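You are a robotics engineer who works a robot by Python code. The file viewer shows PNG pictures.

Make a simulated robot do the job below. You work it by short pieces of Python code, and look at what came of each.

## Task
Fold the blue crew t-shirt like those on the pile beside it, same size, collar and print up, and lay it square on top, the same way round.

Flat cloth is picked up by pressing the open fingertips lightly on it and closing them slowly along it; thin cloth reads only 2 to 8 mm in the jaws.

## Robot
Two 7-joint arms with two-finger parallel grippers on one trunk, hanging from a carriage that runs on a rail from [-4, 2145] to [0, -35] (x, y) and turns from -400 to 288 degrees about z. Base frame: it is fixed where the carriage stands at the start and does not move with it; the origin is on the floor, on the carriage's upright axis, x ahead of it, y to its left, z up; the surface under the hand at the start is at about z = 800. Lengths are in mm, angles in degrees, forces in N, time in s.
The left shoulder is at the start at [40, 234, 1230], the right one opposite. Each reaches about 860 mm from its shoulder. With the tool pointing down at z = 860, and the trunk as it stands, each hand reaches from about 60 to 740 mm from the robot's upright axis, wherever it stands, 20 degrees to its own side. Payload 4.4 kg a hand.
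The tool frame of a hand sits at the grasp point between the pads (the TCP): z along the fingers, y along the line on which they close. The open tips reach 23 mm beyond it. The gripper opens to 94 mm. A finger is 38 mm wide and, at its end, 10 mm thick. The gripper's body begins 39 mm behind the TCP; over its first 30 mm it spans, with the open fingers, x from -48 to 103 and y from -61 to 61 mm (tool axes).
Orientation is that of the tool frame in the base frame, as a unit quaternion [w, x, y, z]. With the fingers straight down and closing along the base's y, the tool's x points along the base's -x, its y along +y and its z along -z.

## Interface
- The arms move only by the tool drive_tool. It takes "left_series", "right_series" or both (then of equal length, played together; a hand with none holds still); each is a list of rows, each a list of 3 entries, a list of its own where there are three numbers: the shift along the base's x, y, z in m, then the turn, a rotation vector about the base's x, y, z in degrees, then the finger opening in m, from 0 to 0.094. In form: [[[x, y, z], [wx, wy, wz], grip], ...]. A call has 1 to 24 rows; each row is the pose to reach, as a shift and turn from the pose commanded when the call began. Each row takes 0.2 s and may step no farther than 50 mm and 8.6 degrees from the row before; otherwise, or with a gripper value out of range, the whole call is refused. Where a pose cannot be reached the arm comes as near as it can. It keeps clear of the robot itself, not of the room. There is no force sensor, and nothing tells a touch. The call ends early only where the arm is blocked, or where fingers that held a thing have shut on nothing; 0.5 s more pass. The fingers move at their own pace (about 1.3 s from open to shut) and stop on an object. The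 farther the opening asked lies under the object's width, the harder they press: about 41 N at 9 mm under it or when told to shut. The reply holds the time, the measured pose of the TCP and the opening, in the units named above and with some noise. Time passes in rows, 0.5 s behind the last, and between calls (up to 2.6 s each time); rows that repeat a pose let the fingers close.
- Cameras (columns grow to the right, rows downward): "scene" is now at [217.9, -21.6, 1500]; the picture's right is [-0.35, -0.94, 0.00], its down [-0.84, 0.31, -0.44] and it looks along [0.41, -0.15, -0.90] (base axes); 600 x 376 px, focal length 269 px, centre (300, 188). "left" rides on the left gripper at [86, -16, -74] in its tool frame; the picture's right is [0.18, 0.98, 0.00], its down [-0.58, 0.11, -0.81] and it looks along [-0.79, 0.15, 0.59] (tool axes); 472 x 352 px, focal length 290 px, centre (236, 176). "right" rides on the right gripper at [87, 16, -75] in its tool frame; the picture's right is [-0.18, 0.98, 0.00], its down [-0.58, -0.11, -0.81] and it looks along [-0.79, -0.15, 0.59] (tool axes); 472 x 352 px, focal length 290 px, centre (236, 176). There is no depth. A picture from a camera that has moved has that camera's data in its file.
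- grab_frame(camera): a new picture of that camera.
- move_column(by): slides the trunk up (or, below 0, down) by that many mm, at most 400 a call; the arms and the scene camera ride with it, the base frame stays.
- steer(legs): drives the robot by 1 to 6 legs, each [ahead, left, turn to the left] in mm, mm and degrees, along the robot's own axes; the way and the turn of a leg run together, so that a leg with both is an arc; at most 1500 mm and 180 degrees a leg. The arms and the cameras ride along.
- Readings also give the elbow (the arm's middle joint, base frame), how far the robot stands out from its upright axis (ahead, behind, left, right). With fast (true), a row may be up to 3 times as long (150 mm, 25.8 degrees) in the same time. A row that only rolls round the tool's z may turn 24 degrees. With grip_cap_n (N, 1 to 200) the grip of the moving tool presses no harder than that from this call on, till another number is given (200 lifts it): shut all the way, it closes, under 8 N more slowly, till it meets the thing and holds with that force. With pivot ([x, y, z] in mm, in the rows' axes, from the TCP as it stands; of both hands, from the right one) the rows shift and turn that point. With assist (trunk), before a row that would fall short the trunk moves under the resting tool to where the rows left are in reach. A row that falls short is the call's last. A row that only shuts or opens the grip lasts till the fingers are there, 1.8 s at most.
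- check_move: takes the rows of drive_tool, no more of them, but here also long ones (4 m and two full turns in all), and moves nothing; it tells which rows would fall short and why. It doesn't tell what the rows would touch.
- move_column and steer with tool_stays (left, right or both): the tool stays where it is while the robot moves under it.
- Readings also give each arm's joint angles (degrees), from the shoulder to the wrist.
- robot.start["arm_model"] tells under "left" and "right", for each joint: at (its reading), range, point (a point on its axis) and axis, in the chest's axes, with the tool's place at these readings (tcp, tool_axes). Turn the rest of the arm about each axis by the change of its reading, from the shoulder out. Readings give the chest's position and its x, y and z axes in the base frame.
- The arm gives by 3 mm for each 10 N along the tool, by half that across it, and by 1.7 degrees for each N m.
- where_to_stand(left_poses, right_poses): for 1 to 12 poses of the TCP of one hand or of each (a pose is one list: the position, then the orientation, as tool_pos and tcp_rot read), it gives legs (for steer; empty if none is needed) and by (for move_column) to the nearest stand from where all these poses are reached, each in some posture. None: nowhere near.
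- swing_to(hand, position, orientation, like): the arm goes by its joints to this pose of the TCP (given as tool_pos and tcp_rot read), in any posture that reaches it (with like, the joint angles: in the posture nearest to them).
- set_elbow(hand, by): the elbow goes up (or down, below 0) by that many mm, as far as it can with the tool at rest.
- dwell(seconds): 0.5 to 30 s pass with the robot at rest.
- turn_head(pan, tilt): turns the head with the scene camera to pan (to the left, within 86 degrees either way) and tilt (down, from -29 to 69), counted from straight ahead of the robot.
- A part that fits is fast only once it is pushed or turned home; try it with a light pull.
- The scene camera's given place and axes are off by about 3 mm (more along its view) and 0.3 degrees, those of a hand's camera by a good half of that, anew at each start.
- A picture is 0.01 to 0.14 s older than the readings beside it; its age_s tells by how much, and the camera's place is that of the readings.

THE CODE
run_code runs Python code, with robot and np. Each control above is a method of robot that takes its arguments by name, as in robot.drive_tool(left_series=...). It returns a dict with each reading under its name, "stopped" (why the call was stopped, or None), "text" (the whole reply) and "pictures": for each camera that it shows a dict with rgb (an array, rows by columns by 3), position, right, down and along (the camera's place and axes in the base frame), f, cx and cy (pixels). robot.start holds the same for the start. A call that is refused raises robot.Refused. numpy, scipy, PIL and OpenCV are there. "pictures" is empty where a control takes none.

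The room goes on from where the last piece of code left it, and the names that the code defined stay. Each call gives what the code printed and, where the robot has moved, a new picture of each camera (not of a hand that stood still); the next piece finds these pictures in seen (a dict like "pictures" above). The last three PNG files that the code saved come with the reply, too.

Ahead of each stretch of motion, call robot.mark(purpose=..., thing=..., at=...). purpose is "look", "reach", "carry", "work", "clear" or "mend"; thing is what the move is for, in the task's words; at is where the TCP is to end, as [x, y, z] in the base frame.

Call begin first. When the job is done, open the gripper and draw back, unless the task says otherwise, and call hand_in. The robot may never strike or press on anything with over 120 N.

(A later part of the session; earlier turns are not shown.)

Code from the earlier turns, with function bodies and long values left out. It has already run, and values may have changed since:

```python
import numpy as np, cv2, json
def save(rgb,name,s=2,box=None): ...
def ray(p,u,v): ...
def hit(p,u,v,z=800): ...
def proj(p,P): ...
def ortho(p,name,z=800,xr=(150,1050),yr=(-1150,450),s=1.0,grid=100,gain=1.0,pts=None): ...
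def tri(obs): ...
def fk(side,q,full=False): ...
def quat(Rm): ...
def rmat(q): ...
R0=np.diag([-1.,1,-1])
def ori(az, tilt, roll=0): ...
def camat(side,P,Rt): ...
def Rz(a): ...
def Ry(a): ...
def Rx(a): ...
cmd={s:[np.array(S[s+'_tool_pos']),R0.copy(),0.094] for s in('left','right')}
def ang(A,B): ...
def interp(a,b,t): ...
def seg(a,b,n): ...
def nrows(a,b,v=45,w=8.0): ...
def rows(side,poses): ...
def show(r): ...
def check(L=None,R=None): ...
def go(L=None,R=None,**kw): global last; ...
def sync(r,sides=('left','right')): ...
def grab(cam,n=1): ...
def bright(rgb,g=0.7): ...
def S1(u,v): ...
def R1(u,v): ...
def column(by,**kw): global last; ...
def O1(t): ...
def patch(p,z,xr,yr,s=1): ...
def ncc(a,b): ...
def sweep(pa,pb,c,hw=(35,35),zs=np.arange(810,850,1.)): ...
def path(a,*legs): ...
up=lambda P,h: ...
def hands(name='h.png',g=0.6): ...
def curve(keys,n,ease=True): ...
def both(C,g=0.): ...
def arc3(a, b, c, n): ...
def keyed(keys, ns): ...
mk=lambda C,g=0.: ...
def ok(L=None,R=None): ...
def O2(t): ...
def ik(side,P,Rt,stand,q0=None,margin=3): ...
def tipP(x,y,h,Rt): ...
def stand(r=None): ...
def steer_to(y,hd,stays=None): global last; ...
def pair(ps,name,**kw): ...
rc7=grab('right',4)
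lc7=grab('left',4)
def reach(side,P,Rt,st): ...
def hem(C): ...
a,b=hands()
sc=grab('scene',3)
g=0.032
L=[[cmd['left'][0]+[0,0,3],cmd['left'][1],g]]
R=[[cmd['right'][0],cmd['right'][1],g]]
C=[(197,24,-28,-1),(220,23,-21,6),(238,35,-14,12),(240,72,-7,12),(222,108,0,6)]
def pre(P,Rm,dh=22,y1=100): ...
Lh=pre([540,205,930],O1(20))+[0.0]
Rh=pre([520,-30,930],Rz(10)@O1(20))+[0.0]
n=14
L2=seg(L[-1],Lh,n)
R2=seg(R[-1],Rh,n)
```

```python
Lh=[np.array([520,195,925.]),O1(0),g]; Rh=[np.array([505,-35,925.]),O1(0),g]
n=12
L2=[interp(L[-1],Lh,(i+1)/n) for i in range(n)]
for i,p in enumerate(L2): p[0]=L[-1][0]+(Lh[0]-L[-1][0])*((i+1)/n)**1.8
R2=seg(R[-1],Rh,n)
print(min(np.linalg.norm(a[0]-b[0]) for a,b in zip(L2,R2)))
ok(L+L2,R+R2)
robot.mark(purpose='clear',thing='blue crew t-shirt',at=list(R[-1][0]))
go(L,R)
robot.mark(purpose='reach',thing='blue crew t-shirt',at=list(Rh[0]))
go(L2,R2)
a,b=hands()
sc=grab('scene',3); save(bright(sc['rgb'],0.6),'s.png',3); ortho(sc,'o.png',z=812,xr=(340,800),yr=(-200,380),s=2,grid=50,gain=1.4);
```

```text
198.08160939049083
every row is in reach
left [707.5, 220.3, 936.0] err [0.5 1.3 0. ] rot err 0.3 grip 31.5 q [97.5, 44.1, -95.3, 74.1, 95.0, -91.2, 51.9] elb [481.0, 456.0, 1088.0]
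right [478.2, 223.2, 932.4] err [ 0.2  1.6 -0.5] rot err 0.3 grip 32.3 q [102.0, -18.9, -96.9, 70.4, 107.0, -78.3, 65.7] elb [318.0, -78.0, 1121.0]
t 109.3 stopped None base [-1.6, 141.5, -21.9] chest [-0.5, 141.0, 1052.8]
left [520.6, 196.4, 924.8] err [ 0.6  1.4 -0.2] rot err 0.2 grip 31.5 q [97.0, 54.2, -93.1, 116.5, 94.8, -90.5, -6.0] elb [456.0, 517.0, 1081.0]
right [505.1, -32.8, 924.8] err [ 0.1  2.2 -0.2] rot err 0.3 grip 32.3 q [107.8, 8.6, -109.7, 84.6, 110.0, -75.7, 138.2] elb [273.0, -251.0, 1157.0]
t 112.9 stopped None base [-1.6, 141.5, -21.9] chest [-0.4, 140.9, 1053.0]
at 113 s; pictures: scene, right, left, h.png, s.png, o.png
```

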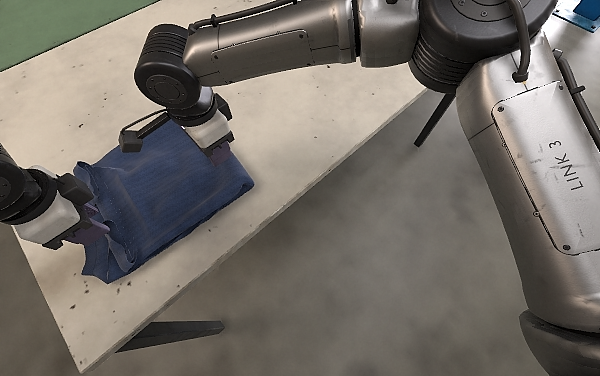

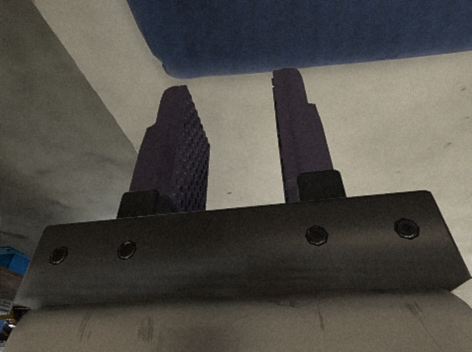

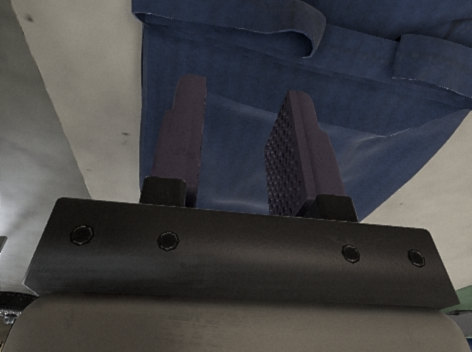

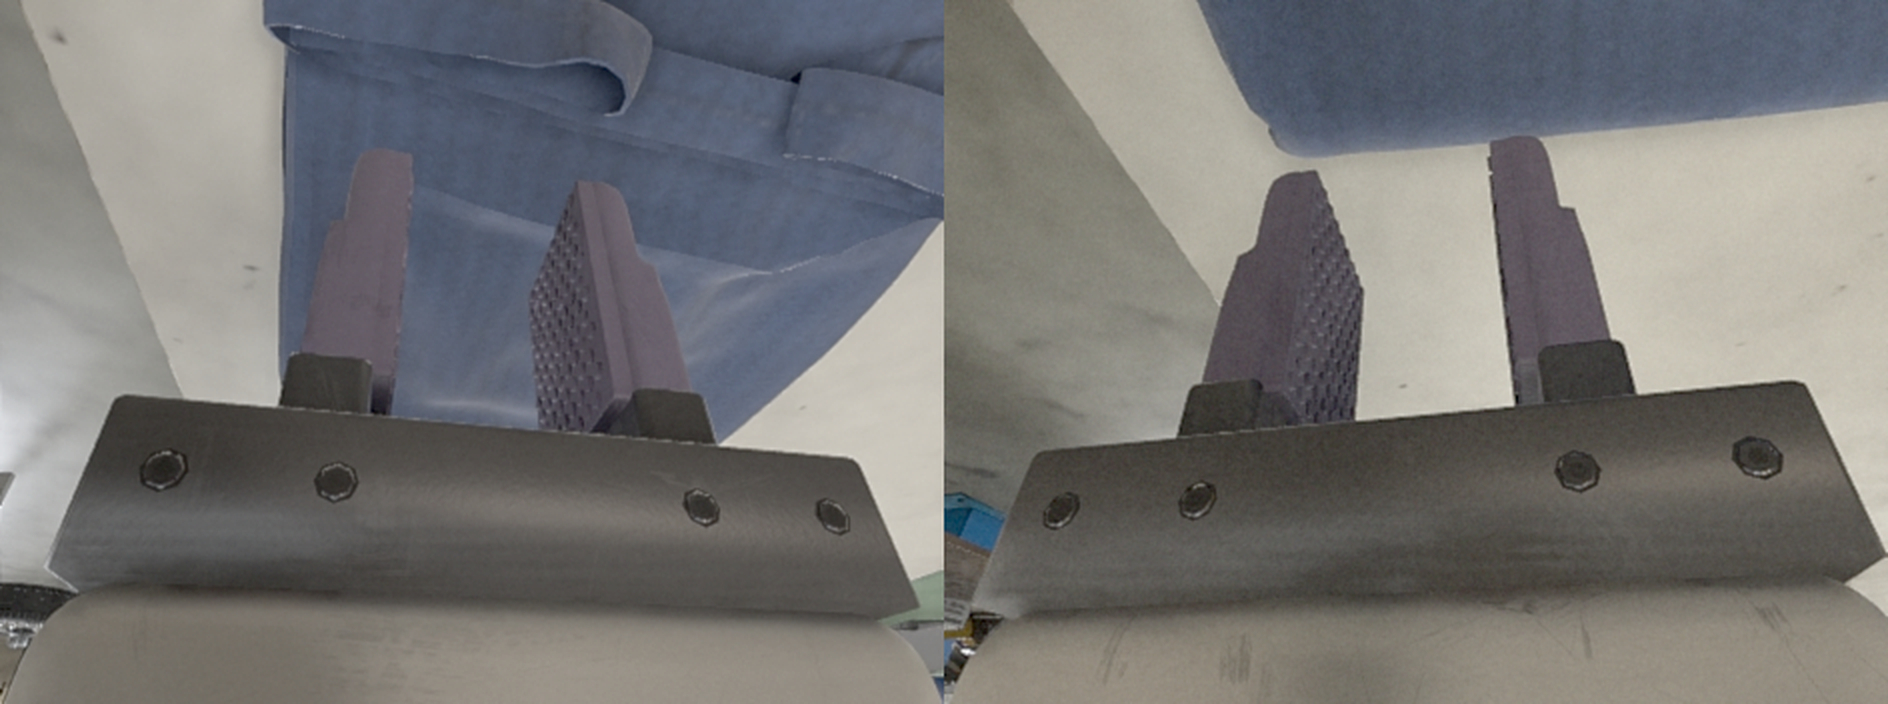

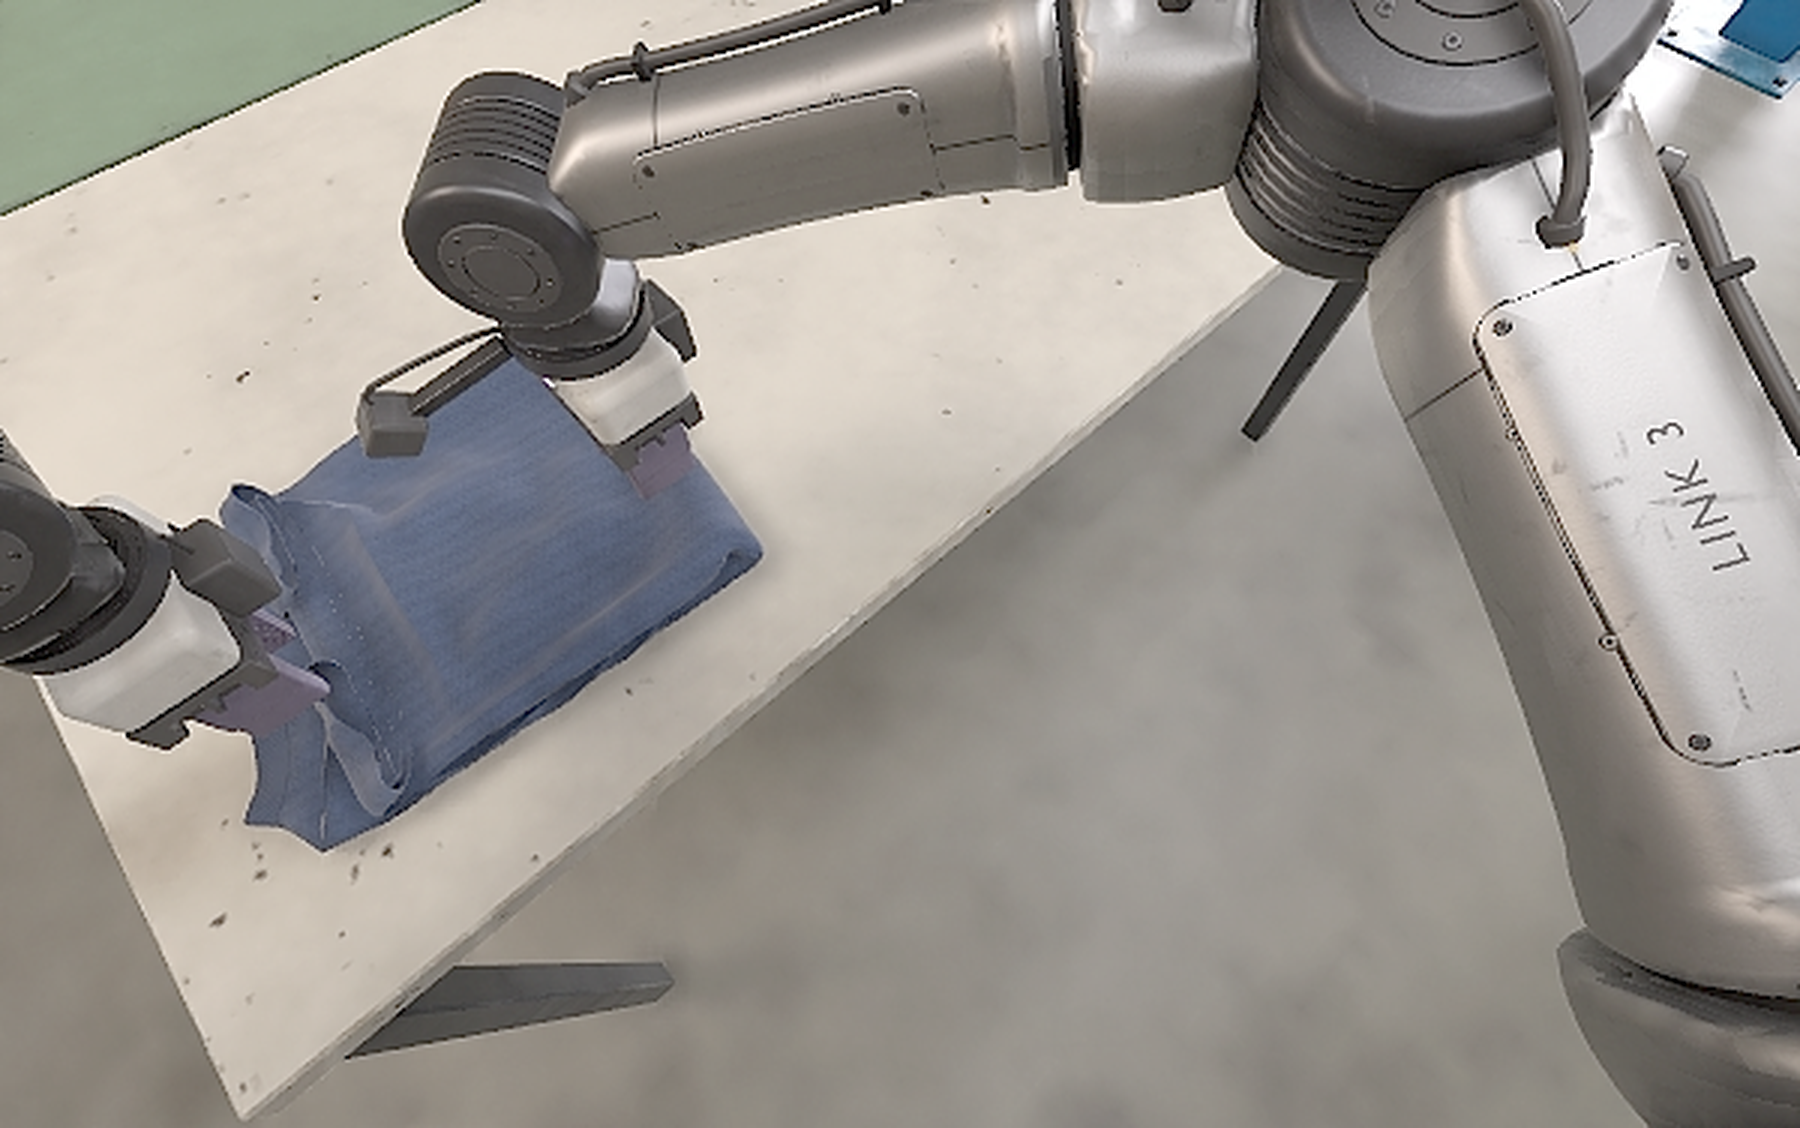

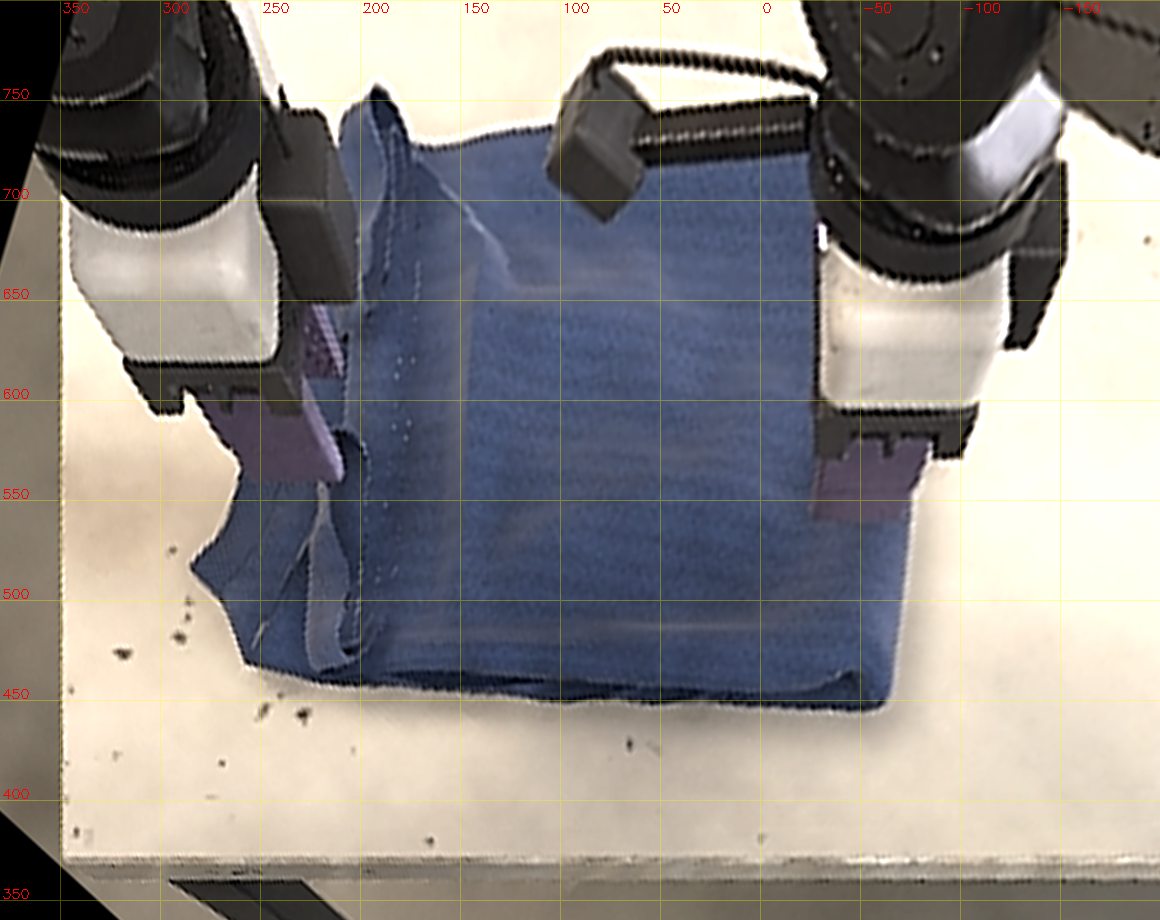

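```python
sc8=grab('scene',6); lc8=grab('left',4); rc8=grab('right',4)
save(bright(sc8['rgb'],0.55),'s.png',10,(60,150,170,295))
save(bright(lc8['rgb'],0.55),'l.png',4,(100,0,472,130))
print('lip near end',tri([(sc8,409/3,765/3),(lc8,137,16)]))
print('lip curl',tri([(sc8,330/3,664/3),(lc8,312,55)]))
print('fold corner',hit(rc8,165,68,812).round(),hit(rc8,470,52,812).round(),hit(rc8,128,0,815).round())
```

```text
lip near end (array([467.33138017, 192.18812261, 829.72374001]), [array([-0.5,  2.8]), array([6.5, 8.1])])
lip curl (array([566.54802121, 194.53156189, 831.5875965 ]), [array([-0.5, -1.4]), array([-3.3, -3.4])])
fold corner [447. -58. 812.] [657. -83. 812.] [444. -10. 815.]
at 113 s; pictures: s.png, l.png
```

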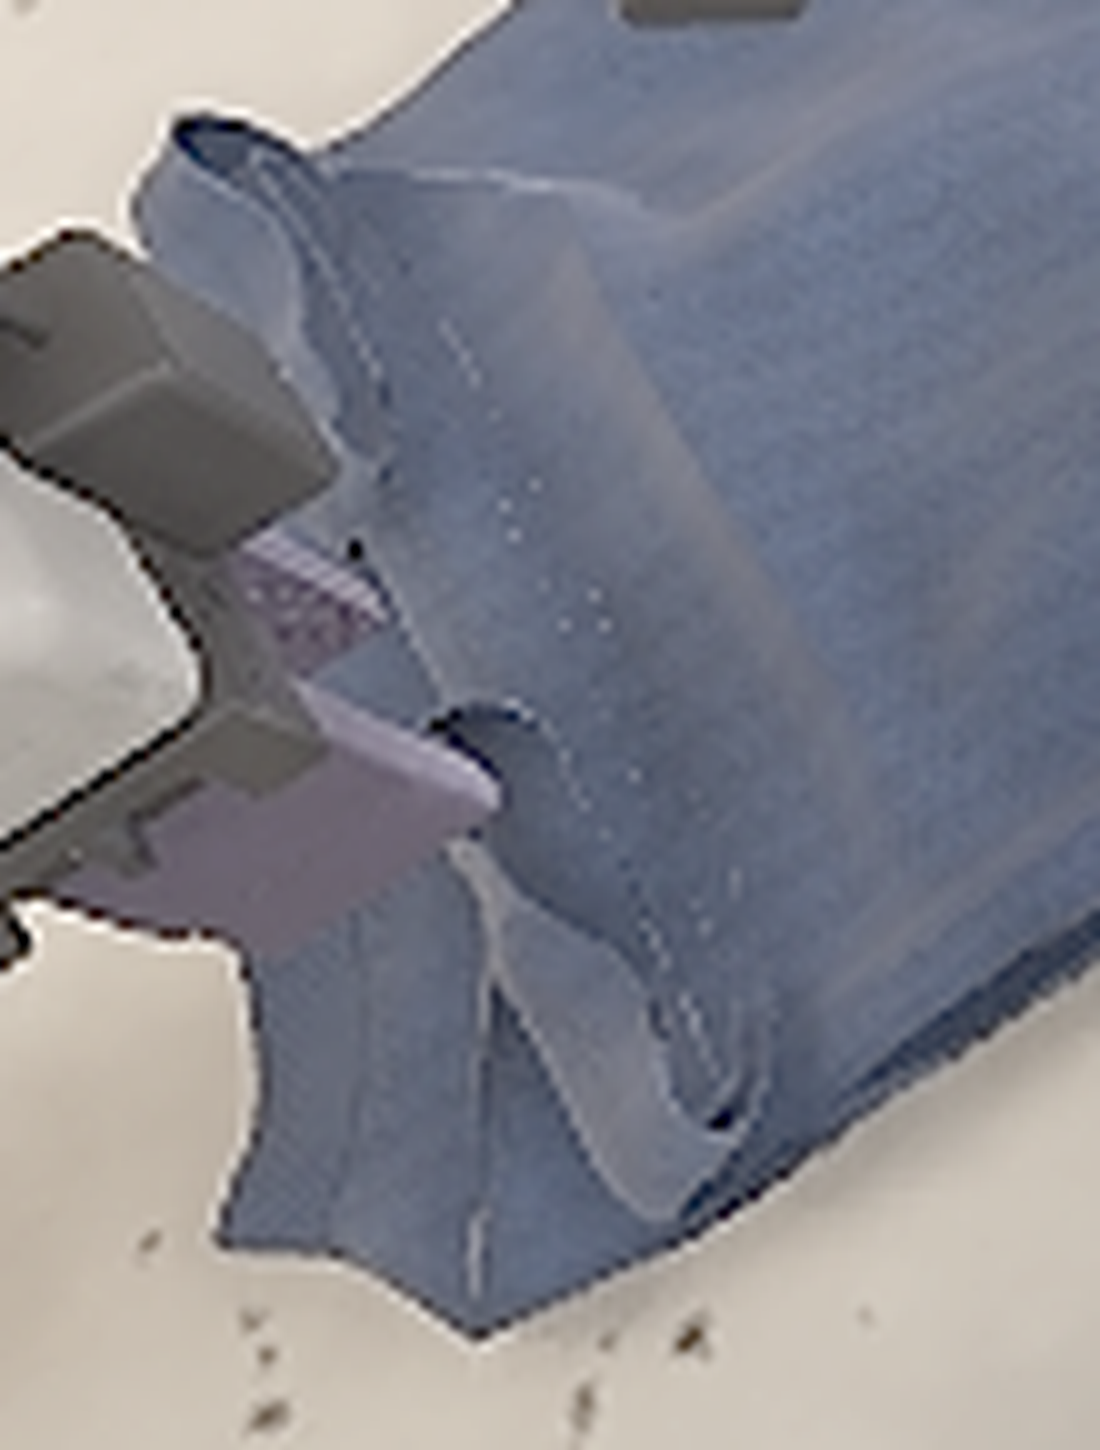

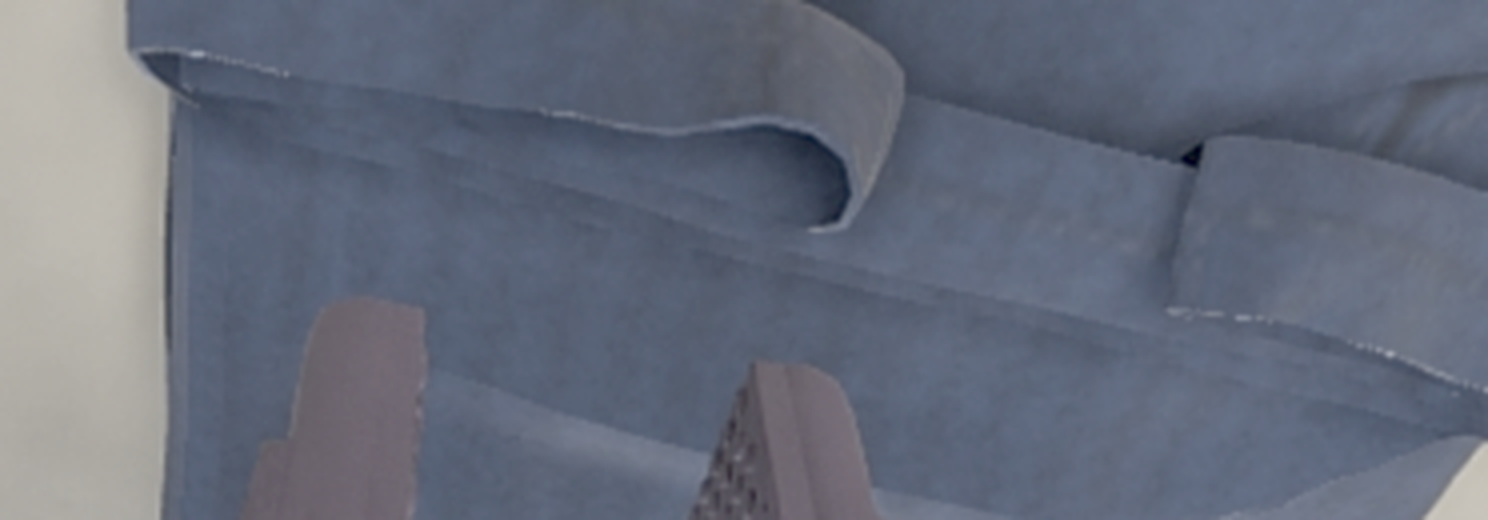

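```python
PL=np.array([703,158,832.5]); PR=np.array([482,173,832.5])
La=[up(PL,45),O2(4),0.0]; Ra=[up(PR,45),O2(4),0.0]
n=12
L=[interp(cmd['left'],La,(i+1)/n) for i in range(n)]; R=[interp(cmd['right'],Ra,(i+1)/n) for i in range(n)]
for i,(p,q) in enumerate(zip(L,R)):
    t=(i+1)/n; p[0][:2]=cmd['left'][0][:2]+(PL[:2]-cmd['left'][0][:2])*(1-(1-t)**1.8); p[2]=q[2]=0.0
print(min(np.linalg.norm(a[0]-b[0]) for a,b in zip(L,R)))
L+=path(La,([up(PL,12),O2(4),0.],1),([PL,O2(4),0.],2)); R+=path(Ra,([up(PR,12),O2(4),0.],1),([PR,O2(4),0.],2))
ok(L,R)
robot.mark(purpose='mend',thing='blue crew t-shirt',at=list(PL))
go(L,R); a,b=hands()
```

```text
183.28056457744398
every row is in reach
left [703.7, 159.3, 833.8] err [0.7 1.3 1.3] rot err 0.3 grip 0.0 q [88.6, 34.9, -97.5, 68.7, 89.7, -85.2, 55.8] elb [496.0, 397.0, 1040.0]
right [482.3, 175.1, 833.7] err [0.3 2.1 1.2] rot err 0.3 grip 0.0 q [94.0, -14.2, -104.6, 74.9, 99.9, -72.5, 65.4] elb [324.0, -112.0, 1069.0]
t 116.4 stopped None base [-1.6, 141.5, -21.9] chest [-0.2, 140.8, 1052.4]
at 116 s; pictures: scene, right, left, h.png
```

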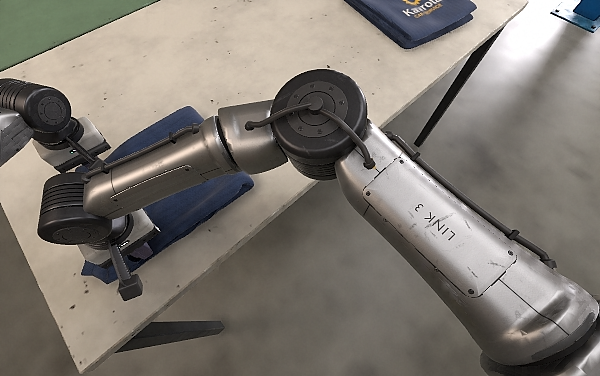

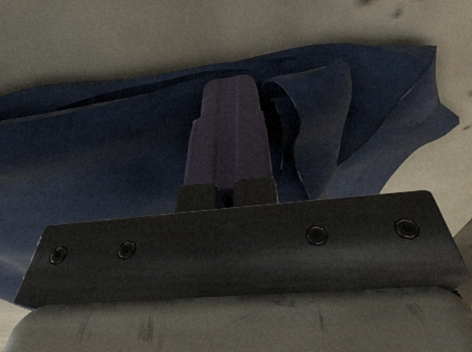

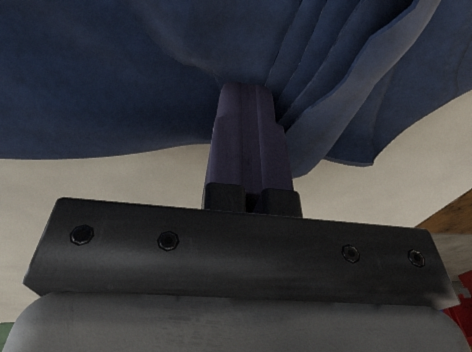

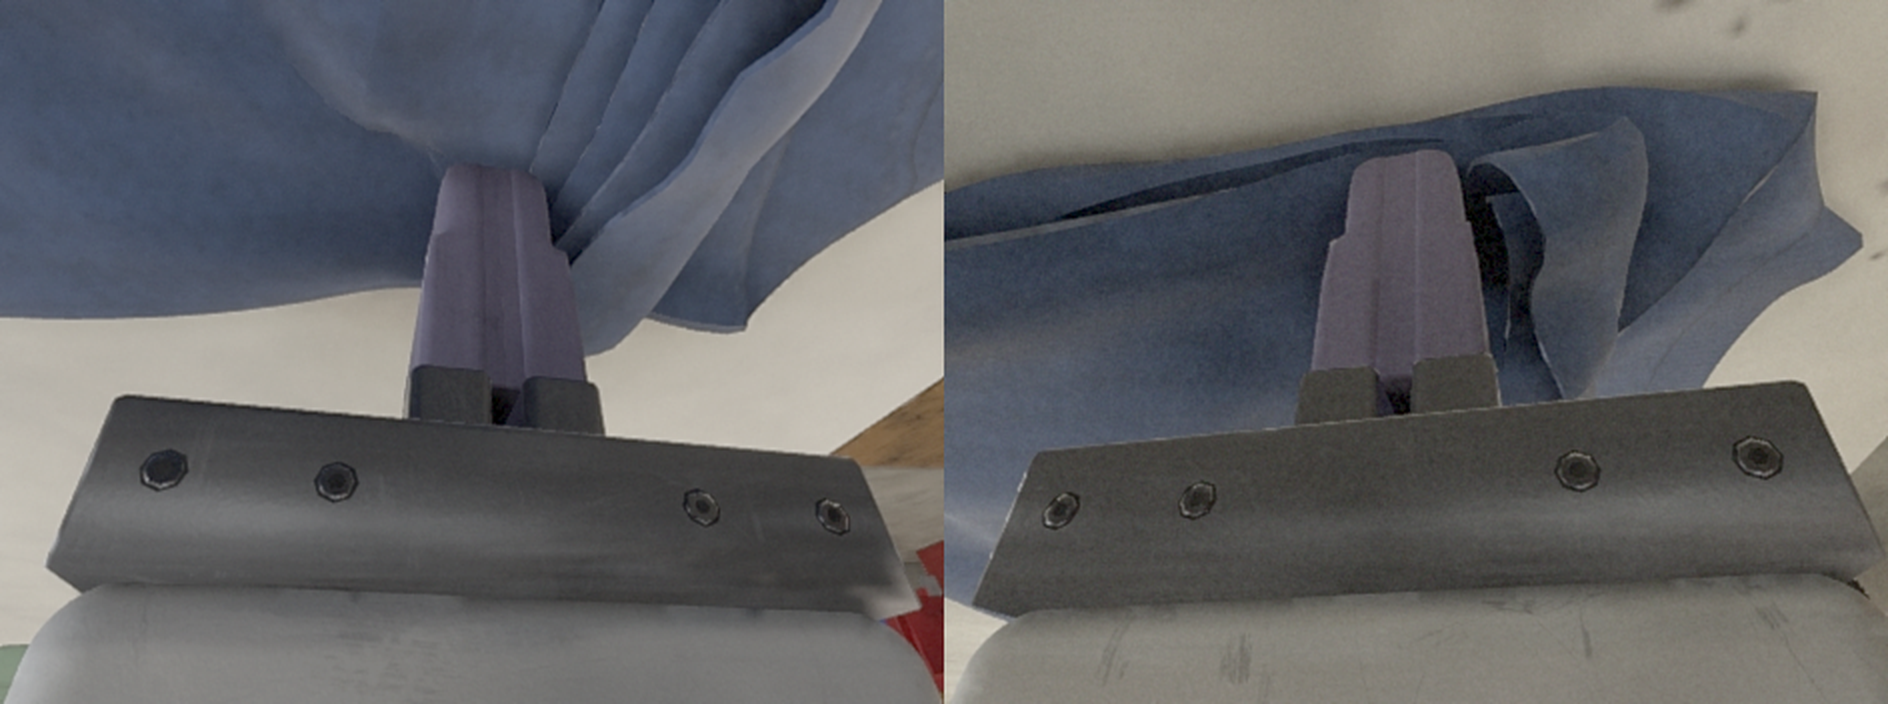

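```python
def iron(P):
    out=[]
    for w in (10,20,30,40,50,60):
        out.append([P+[0,w/2,-1+w/2*np.sin(np.radians(4))],O2(4),w/1000])
    out.append([P+[0,31.5,-2.5],O2(-1),0.06])
    out.append([P+[0,31.5,-2.5],O2(-1),0.06])
    out.append([P+[0,31.5,20],O2(0),0.06])
    out.append([P+[0,25,55],O2(0),0.06])
    return out
L=iron(PL); R=iron(PR); ok(L,R)
go(L,R); a,b=hands()
```

```text
every row is in reach
left [703.2, 184.7, 888.0] err [0.2 1.7 0.5] rot err 0.3 grip 60.3 q [92.3, 40.3, -95.0, 72.9, 92.9, -87.3, 54.3] elb [490.0, 431.0, 1065.0]
right [482.4, 199.6, 887.5] err [0.4 1.6 0. ] rot err 0.2 grip 60.3 q [98.8, -18.8, -101.5, 70.6, 103.0, -79.4, 65.6] elb [322.0, -80.0, 1102.0]
t 119.5 stopped None base [-1.6, 141.5, -21.9] chest [-0.5, 141.0, 1055.6]
at 120 s; pictures: scene, right, left, h.png
```

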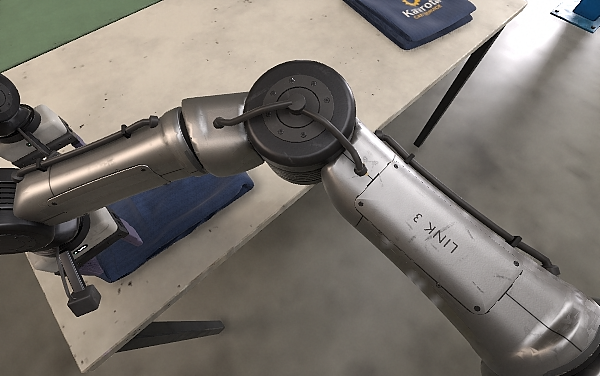

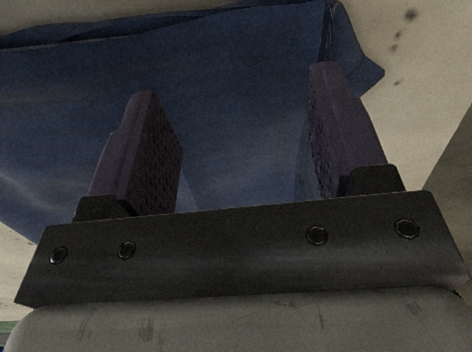

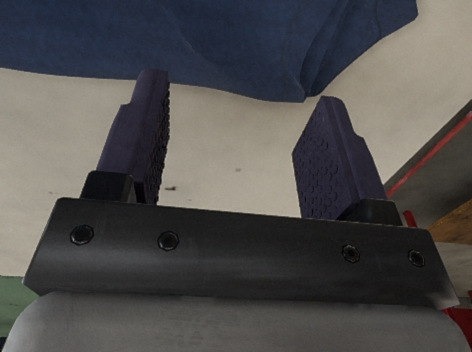

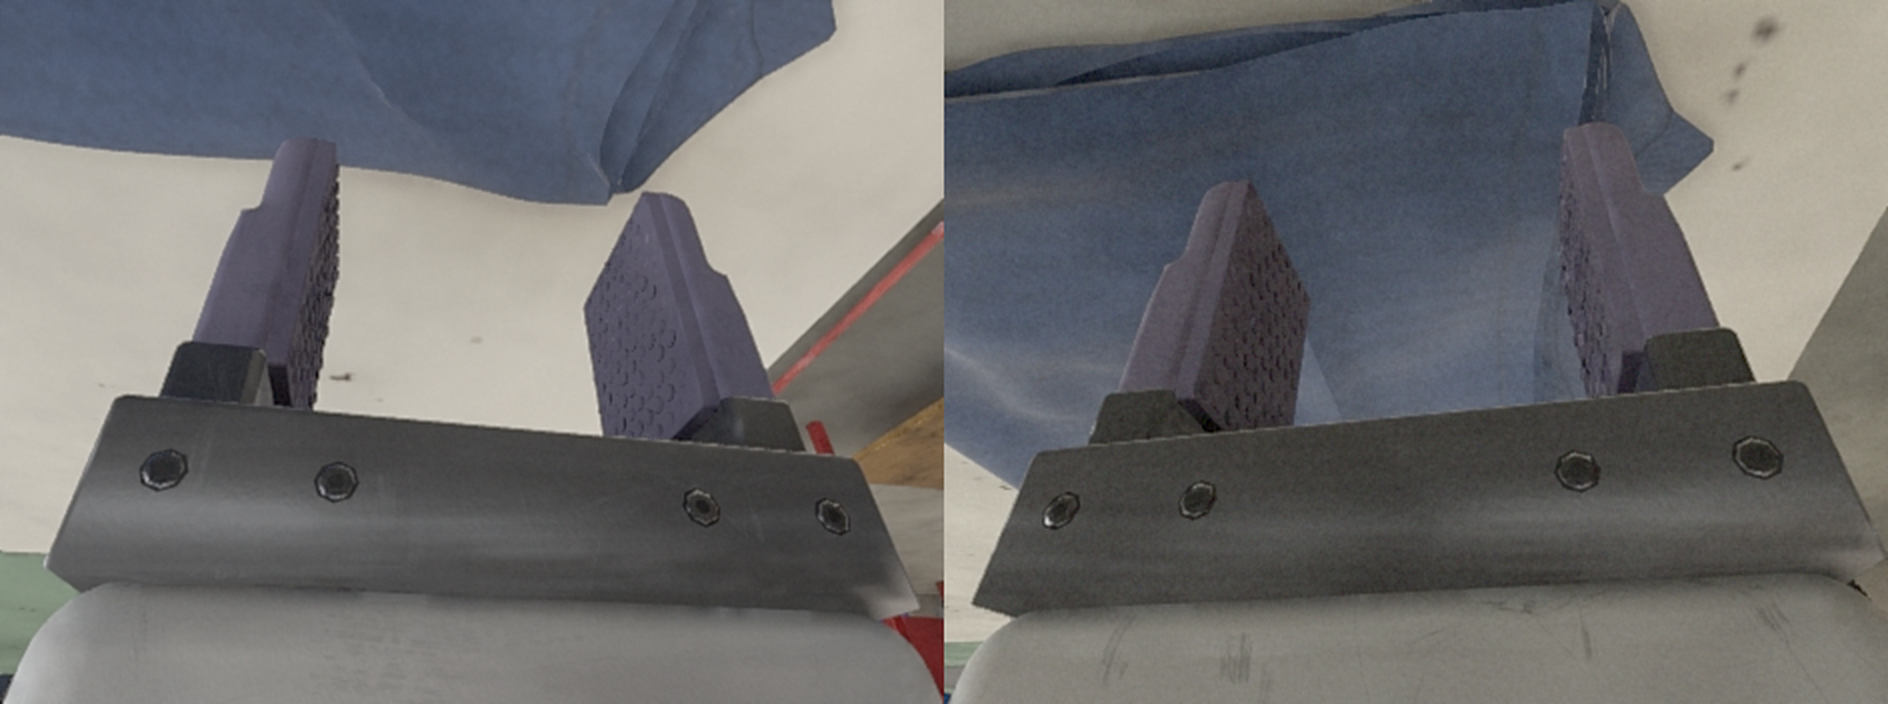

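```python
from scipy.optimize import minimize
from matplotlib.path import Path as MPath
```

```text
Traceback (most recent call last):
  File "code48", line 3, in <module>
    from matplotlib.path import Path as MPath
ModuleNotFoundError: No module named 'matplotlib'
at 120 s; pictures: none, as the robot has not moved
```

```python
from scipy.optimize import minimize
# mass points of the folded shirt: u from the fold toward the collar, v to the left
uu,vv=np.meshgrid(np.arange(8,335,16.),np.arange(-127,128,16.)); uu=uu.ravel(); vv=vv.ravel()
m=np.where(np.abs(vv)>26,4.,2.)
for sg in (1,-1):
    d=135-sg*vv   # distance from that side's fold
    m+=((d>109)&(d<240)&(uu>np.interp(d,[109,155,240],[75,58,190]))&(uu<np.interp(d,[70,240],[300,200])))*1.0
m/=m.sum(); print('CoM',(m*uu).sum().round())
PF=np.array([468.,-797.]); PYAW=-7.5
def R2(a): a=np.radians(a); return np.array([[np.cos(a),-np.sin(a)],[np.sin(a),np.cos(a)]])
def onpile(X):
    q=(X-PF)@R2(PYAW); return (q[:,0]>0)&(q[:,0]<335)&(np.abs(q[:,1])<137)
def tow(H,yaw,hitch,mu2=1.5):
    rel=np.c_[uu-hitch[0],vv-hitch[1]]; ys=[yaw]; offs=[]
    for a,b in zip(H[:-1],H[1:]):
        d=b-a; L_=np.linalg.norm(d); k=max(1,int(L_/12))
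        for j in range(k):
            r=rel@R2(yaw).T; w=m*np.where(onpile(a+d*j/k+r),mu2,1.); s=d/k; pr=np.c_[-r[:,1],r[:,0]]; om=0.
            for it in range(25):
                sp=np.linalg.norm(s+om*pr,axis=1)+1e-3; ww=w/sp; om=-(ww*(pr@s)).sum()/(ww*(pr*pr).sum(1)).sum()
            yaw+=np.degrees(om)
        c=-((m[:,None]*rel).sum(0))@R2(yaw).T
        offs.append((np.degrees(np.arctan2(d[1],d[0])-np.arctan2(c[1],c[0]))+180)%360-180); ys.append(yaw)
    return np.array(ys),np.array(offs)
AX=np.array([0,-35.])
def pol(r,az): return AX+r*np.array([np.cos(np.radians(az)),np.sin(np.radians(az))])
for hitch in ((55,-110),(75,-95),(95,-95)):
    Hf=PF+R2(PYAW)@np.array(hitch); rf=np.linalg.norm(Hf-AX); af=np.degrees(np.arctan2(*(Hf-AX)[::-1]))
    for Rh in (1040,1060,1080):
        H=[np.array([830.,0]),np.array([940,-70]),pol(Rh,-10)]+[pol(Rh,a) for a in np.linspace(-15,af+8,9)]+[pol((Rh+rf)/2+5,af+4),Hf]
        for mu2 in (1,2):
            ys,offs=tow(H,88,hitch,mu2); print(hitch,round(rf),round(af),Rh,mu2,'yaw err',round(ys[-1]-PYAW,1),'max off',offs.round().max(),offs.round().min())
```

```text
CoM 168.0
(55, -110) 1015 -60 1040 1 yaw err 0.9 max off 9.0 -33.0
(55, -110) 1015 -60 1040 2 yaw err -1.1 max off 9.0 -33.0
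(55, -110) 1015 -60 1060 1 yaw err -3.4 max off 9.0 -35.0
(55, -110) 1015 -60 1060 2 yaw err -6.5 max off 9.0 -35.0
(55, -110) 1015 -60 1080 1 yaw err -7.7 max off 9.0 -36.0
(55, -110) 1015 -60 1080 2 yaw err -12.0 max off 9.0 -36.0
(75, -95) 1015 -59 1040 1 yaw err 0.0 max off 8.0 -32.0
(75, -95) 1015 -59 1040 2 yaw err -2.3 max off 8.0 -32.0
(75, -95) 1015 -59 1060 1 yaw err -4.5 max off 8.0 -34.0
(75, -95) 1015 -59 1060 2 yaw err -8.1 max off 8.0 -34.0
(75, -95) 1015 -59 1080 1 yaw err -8.9 max off 8.0 -35.0
(75, -95) 1015 -59 1080 2 yaw err -14.0 max off 8.0 -35.0
(95, -95) 1028 -58 1040 1 yaw err -4.0 max off 4.0 -32.0
(95, -95) 1028 -58 1040 2 yaw err -6.7 max off 4.0 -32.0
(95, -95) 1028 -58 1060 1 yaw err -8.7 max off 4.0 -34.0
(95, -95) 1028 -58 1060 2 yaw err -12.8 max off 4.0 -34.0
(95, -95) 1028 -58 1080 1 yaw err -13.3 max off 4.0 -35.0
(95, -95) 1028 -58 1080 2 yaw err -19.0 max off 4.0 -35.0
at 120 s; pictures: none, as the robot has not moved
```

```python
PL=np.array([513,190,832.]); PR=np.array([502,3,832.]); g=0.05
OL=Rz(-10)@R0; OR_=Rz(-10)@R0
La=[up(PL,30),OL,g]; Ra=[up(PR,30),OR_,g]
n=7
L=[interp(cmd['left'],La,(i+1)/n) for i in range(n)]; R=[interp(cmd['right'],Ra,(i+1)/n) for i in range(n)]
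for i,(p,q) in enumerate(zip(L,R)):
    t=(i+1)/n; p[0][:2]=cmd['left'][0][:2]+(PL[:2]-cmd['left'][0][:2])*t**1.5; q[0][:2]=cmd['right'][0][:2]+(PR[:2]-cmd['right'][0][:2])*(1-(1-t)**1.5)
print(min(np.linalg.norm(a[0]-b[0]) for a,b in zip(L,R)))
L+=path(La,([up(PL,10),OL,g],1),([PL,OL,g],2)); R+=path(Ra,([up(PR,10),OR_,g],1),([PR,OR_,g],2))
ok(L,R)
robot.mark(purpose='reach',thing='blue crew t-shirt',at=list(PR))
go(L,R); a,b=hands()
sc=grab('scene',3); ortho(sc,'o.png',z=808,xr=(300,800),yr=(-200,380),s=2,grid=50,gain=1.4);
```

```text
178.43102191212532
every row is in reach
left [513.6, 191.4, 833.5] err [0.6 1.4 1.5] rot err 0.3 grip 50.6 q [89.2, 53.2, -98.8, 117.1, 85.1, -81.6, 76.1] elb [461.0, 511.0, 1044.0]
right [503.1, 4.7, 833.8] err [1.1 1.7 1.8] rot err 0.3 grip 47.7 q [95.8, 4.8, -107.4, 83.3, 98.3, -74.0, 64.7] elb [296.0, -233.0, 1081.0]
t 122.1 stopped None base [-1.6, 141.5, -21.9] chest [-0.1, 140.8, 1052.7]
at 122 s; pictures: scene, right, left, h.png, o.png
```

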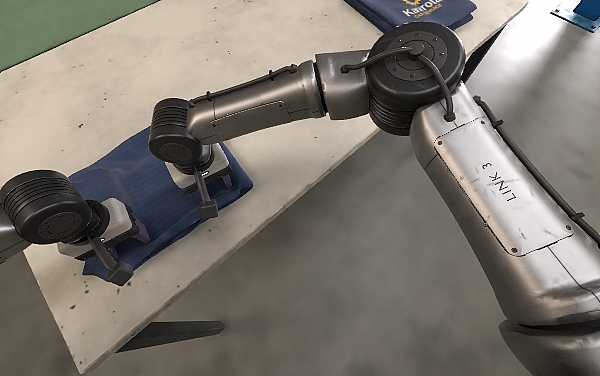

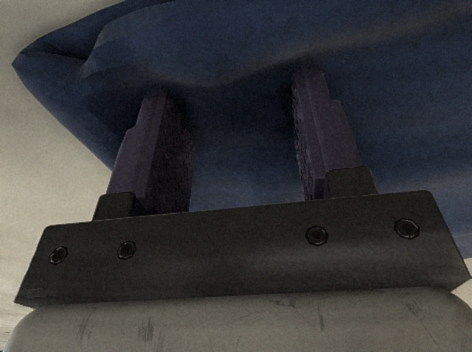

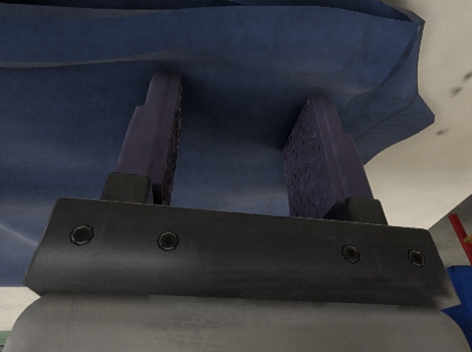

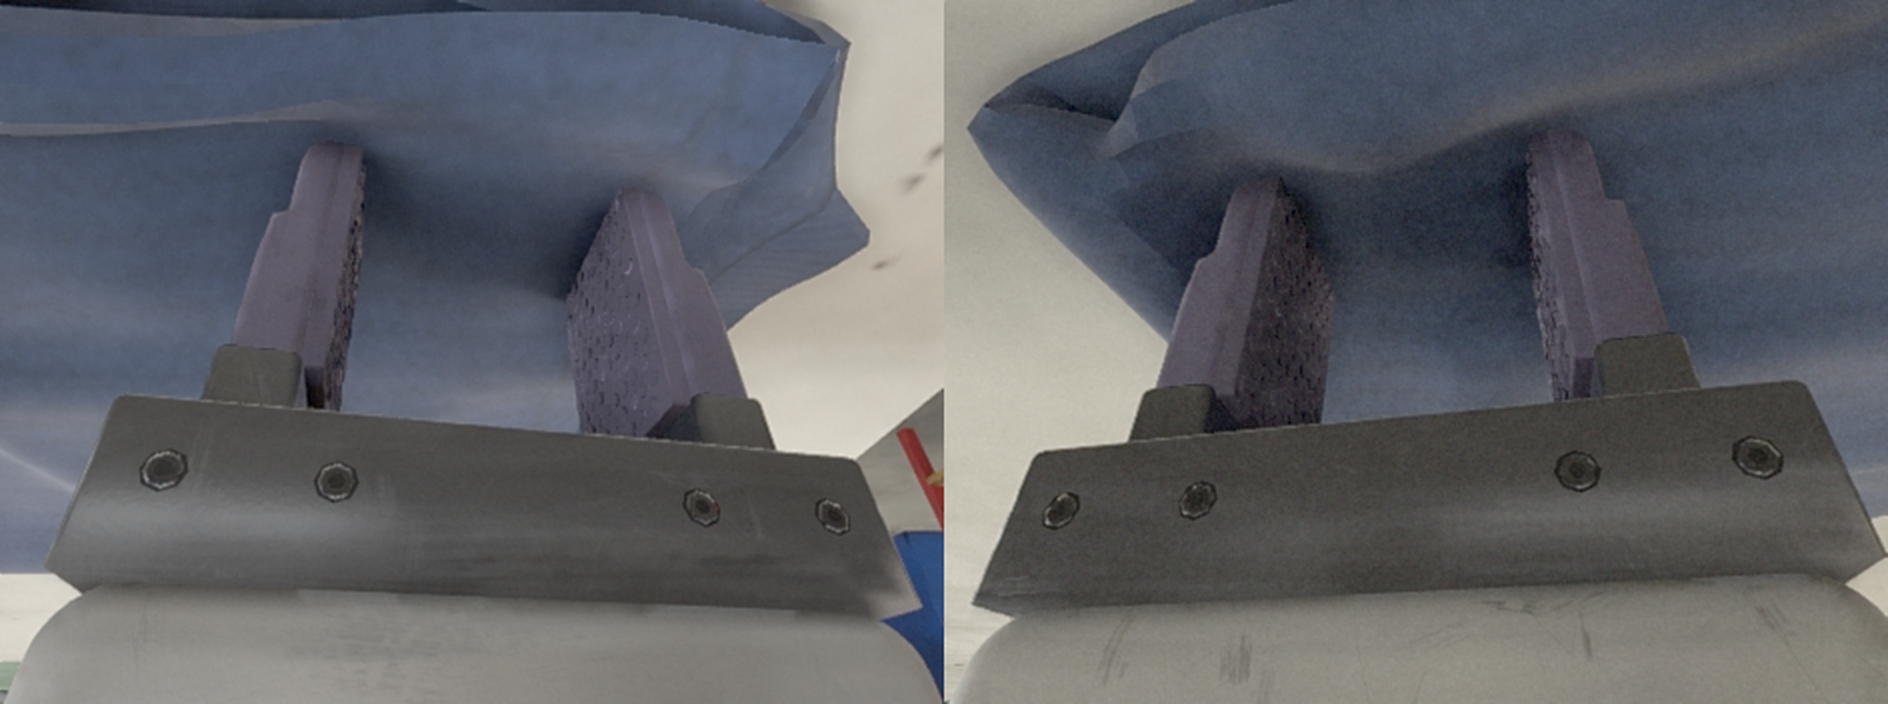

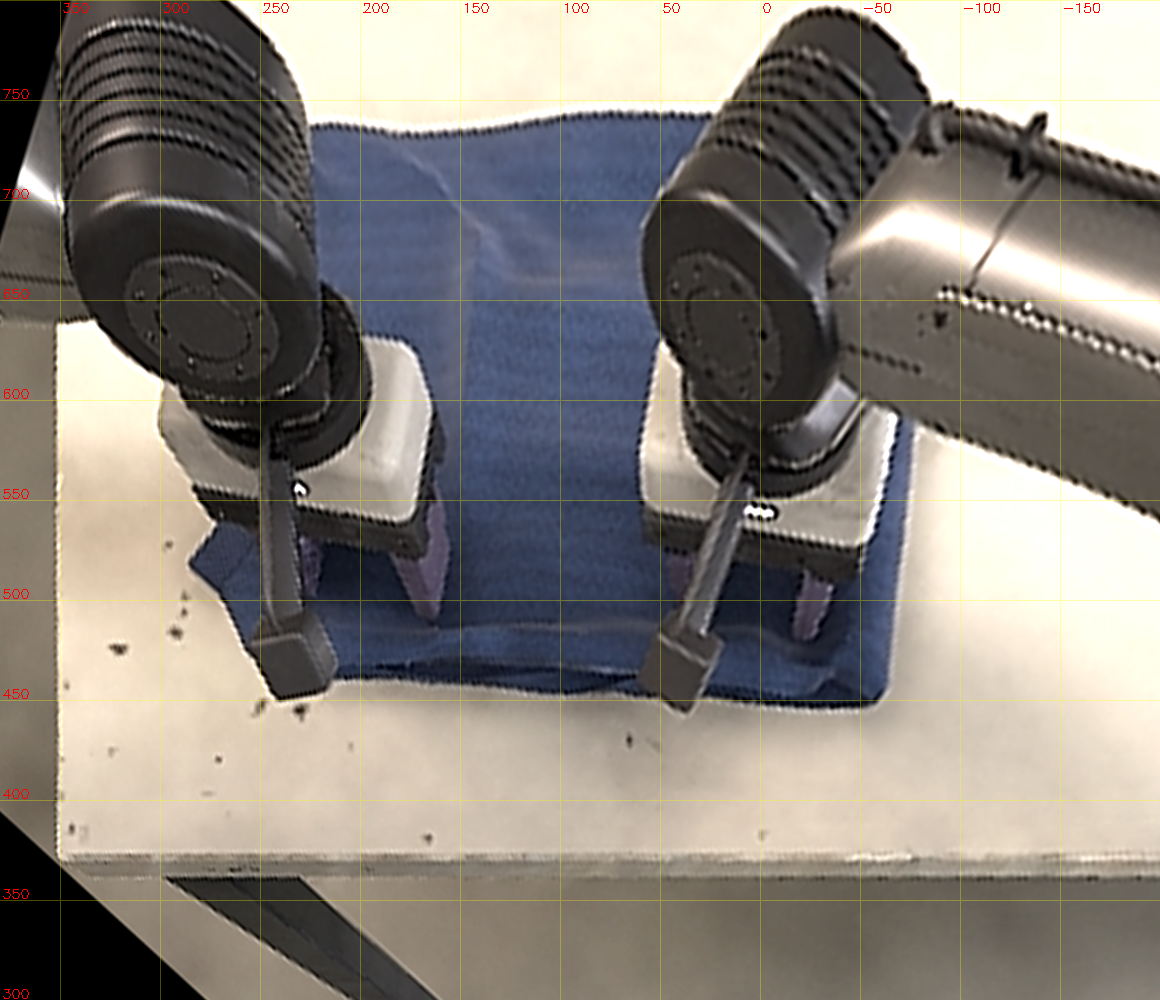

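```python
QL=PL+[-119,0,0]; QR=PR+[-109,0,0]
fr=[0.08,0.24,0.44,0.64,0.82,0.94,1.0]
L=[interp(cmd['left'],[QL,Rz(3)@OL,g],t) for t in fr]; R=[interp(cmd['right'],[QR,Rz(3)@OR_,g],t) for t in fr]
ok(L,R)
robot.mark(purpose='work',thing='blue crew t-shirt',at=list(QR))
go(L,R); a,b=hands()
sc=grab('scene',3); ortho(sc,'o.png',z=808,xr=(300,800),yr=(-200,380),s=2,grid=50,gain=1.4);
```

```text
every row is in reach
left [395.7, 191.3, 833.6] err [1.7 1.3 1.6] rot err 0.3 grip 50.4 q [88.0, 52.9, -99.6, 137.7, 80.6, -83.2, 100.5] elb [461.0, 509.0, 1038.0]
right [394.9, 4.3, 833.7] err [1.9 1.3 1.7] rot err 0.4 grip 50.6 q [99.5, 12.7, -109.7, 109.3, 92.9, -70.3, 79.6] elb [271.0, -279.0, 1103.0]
t 123.9 stopped None base [-1.6, 141.5, -21.9] chest [0.4, 140.8, 1052.0]
at 124 s; pictures: scene, right, left, h.png, o.png
```

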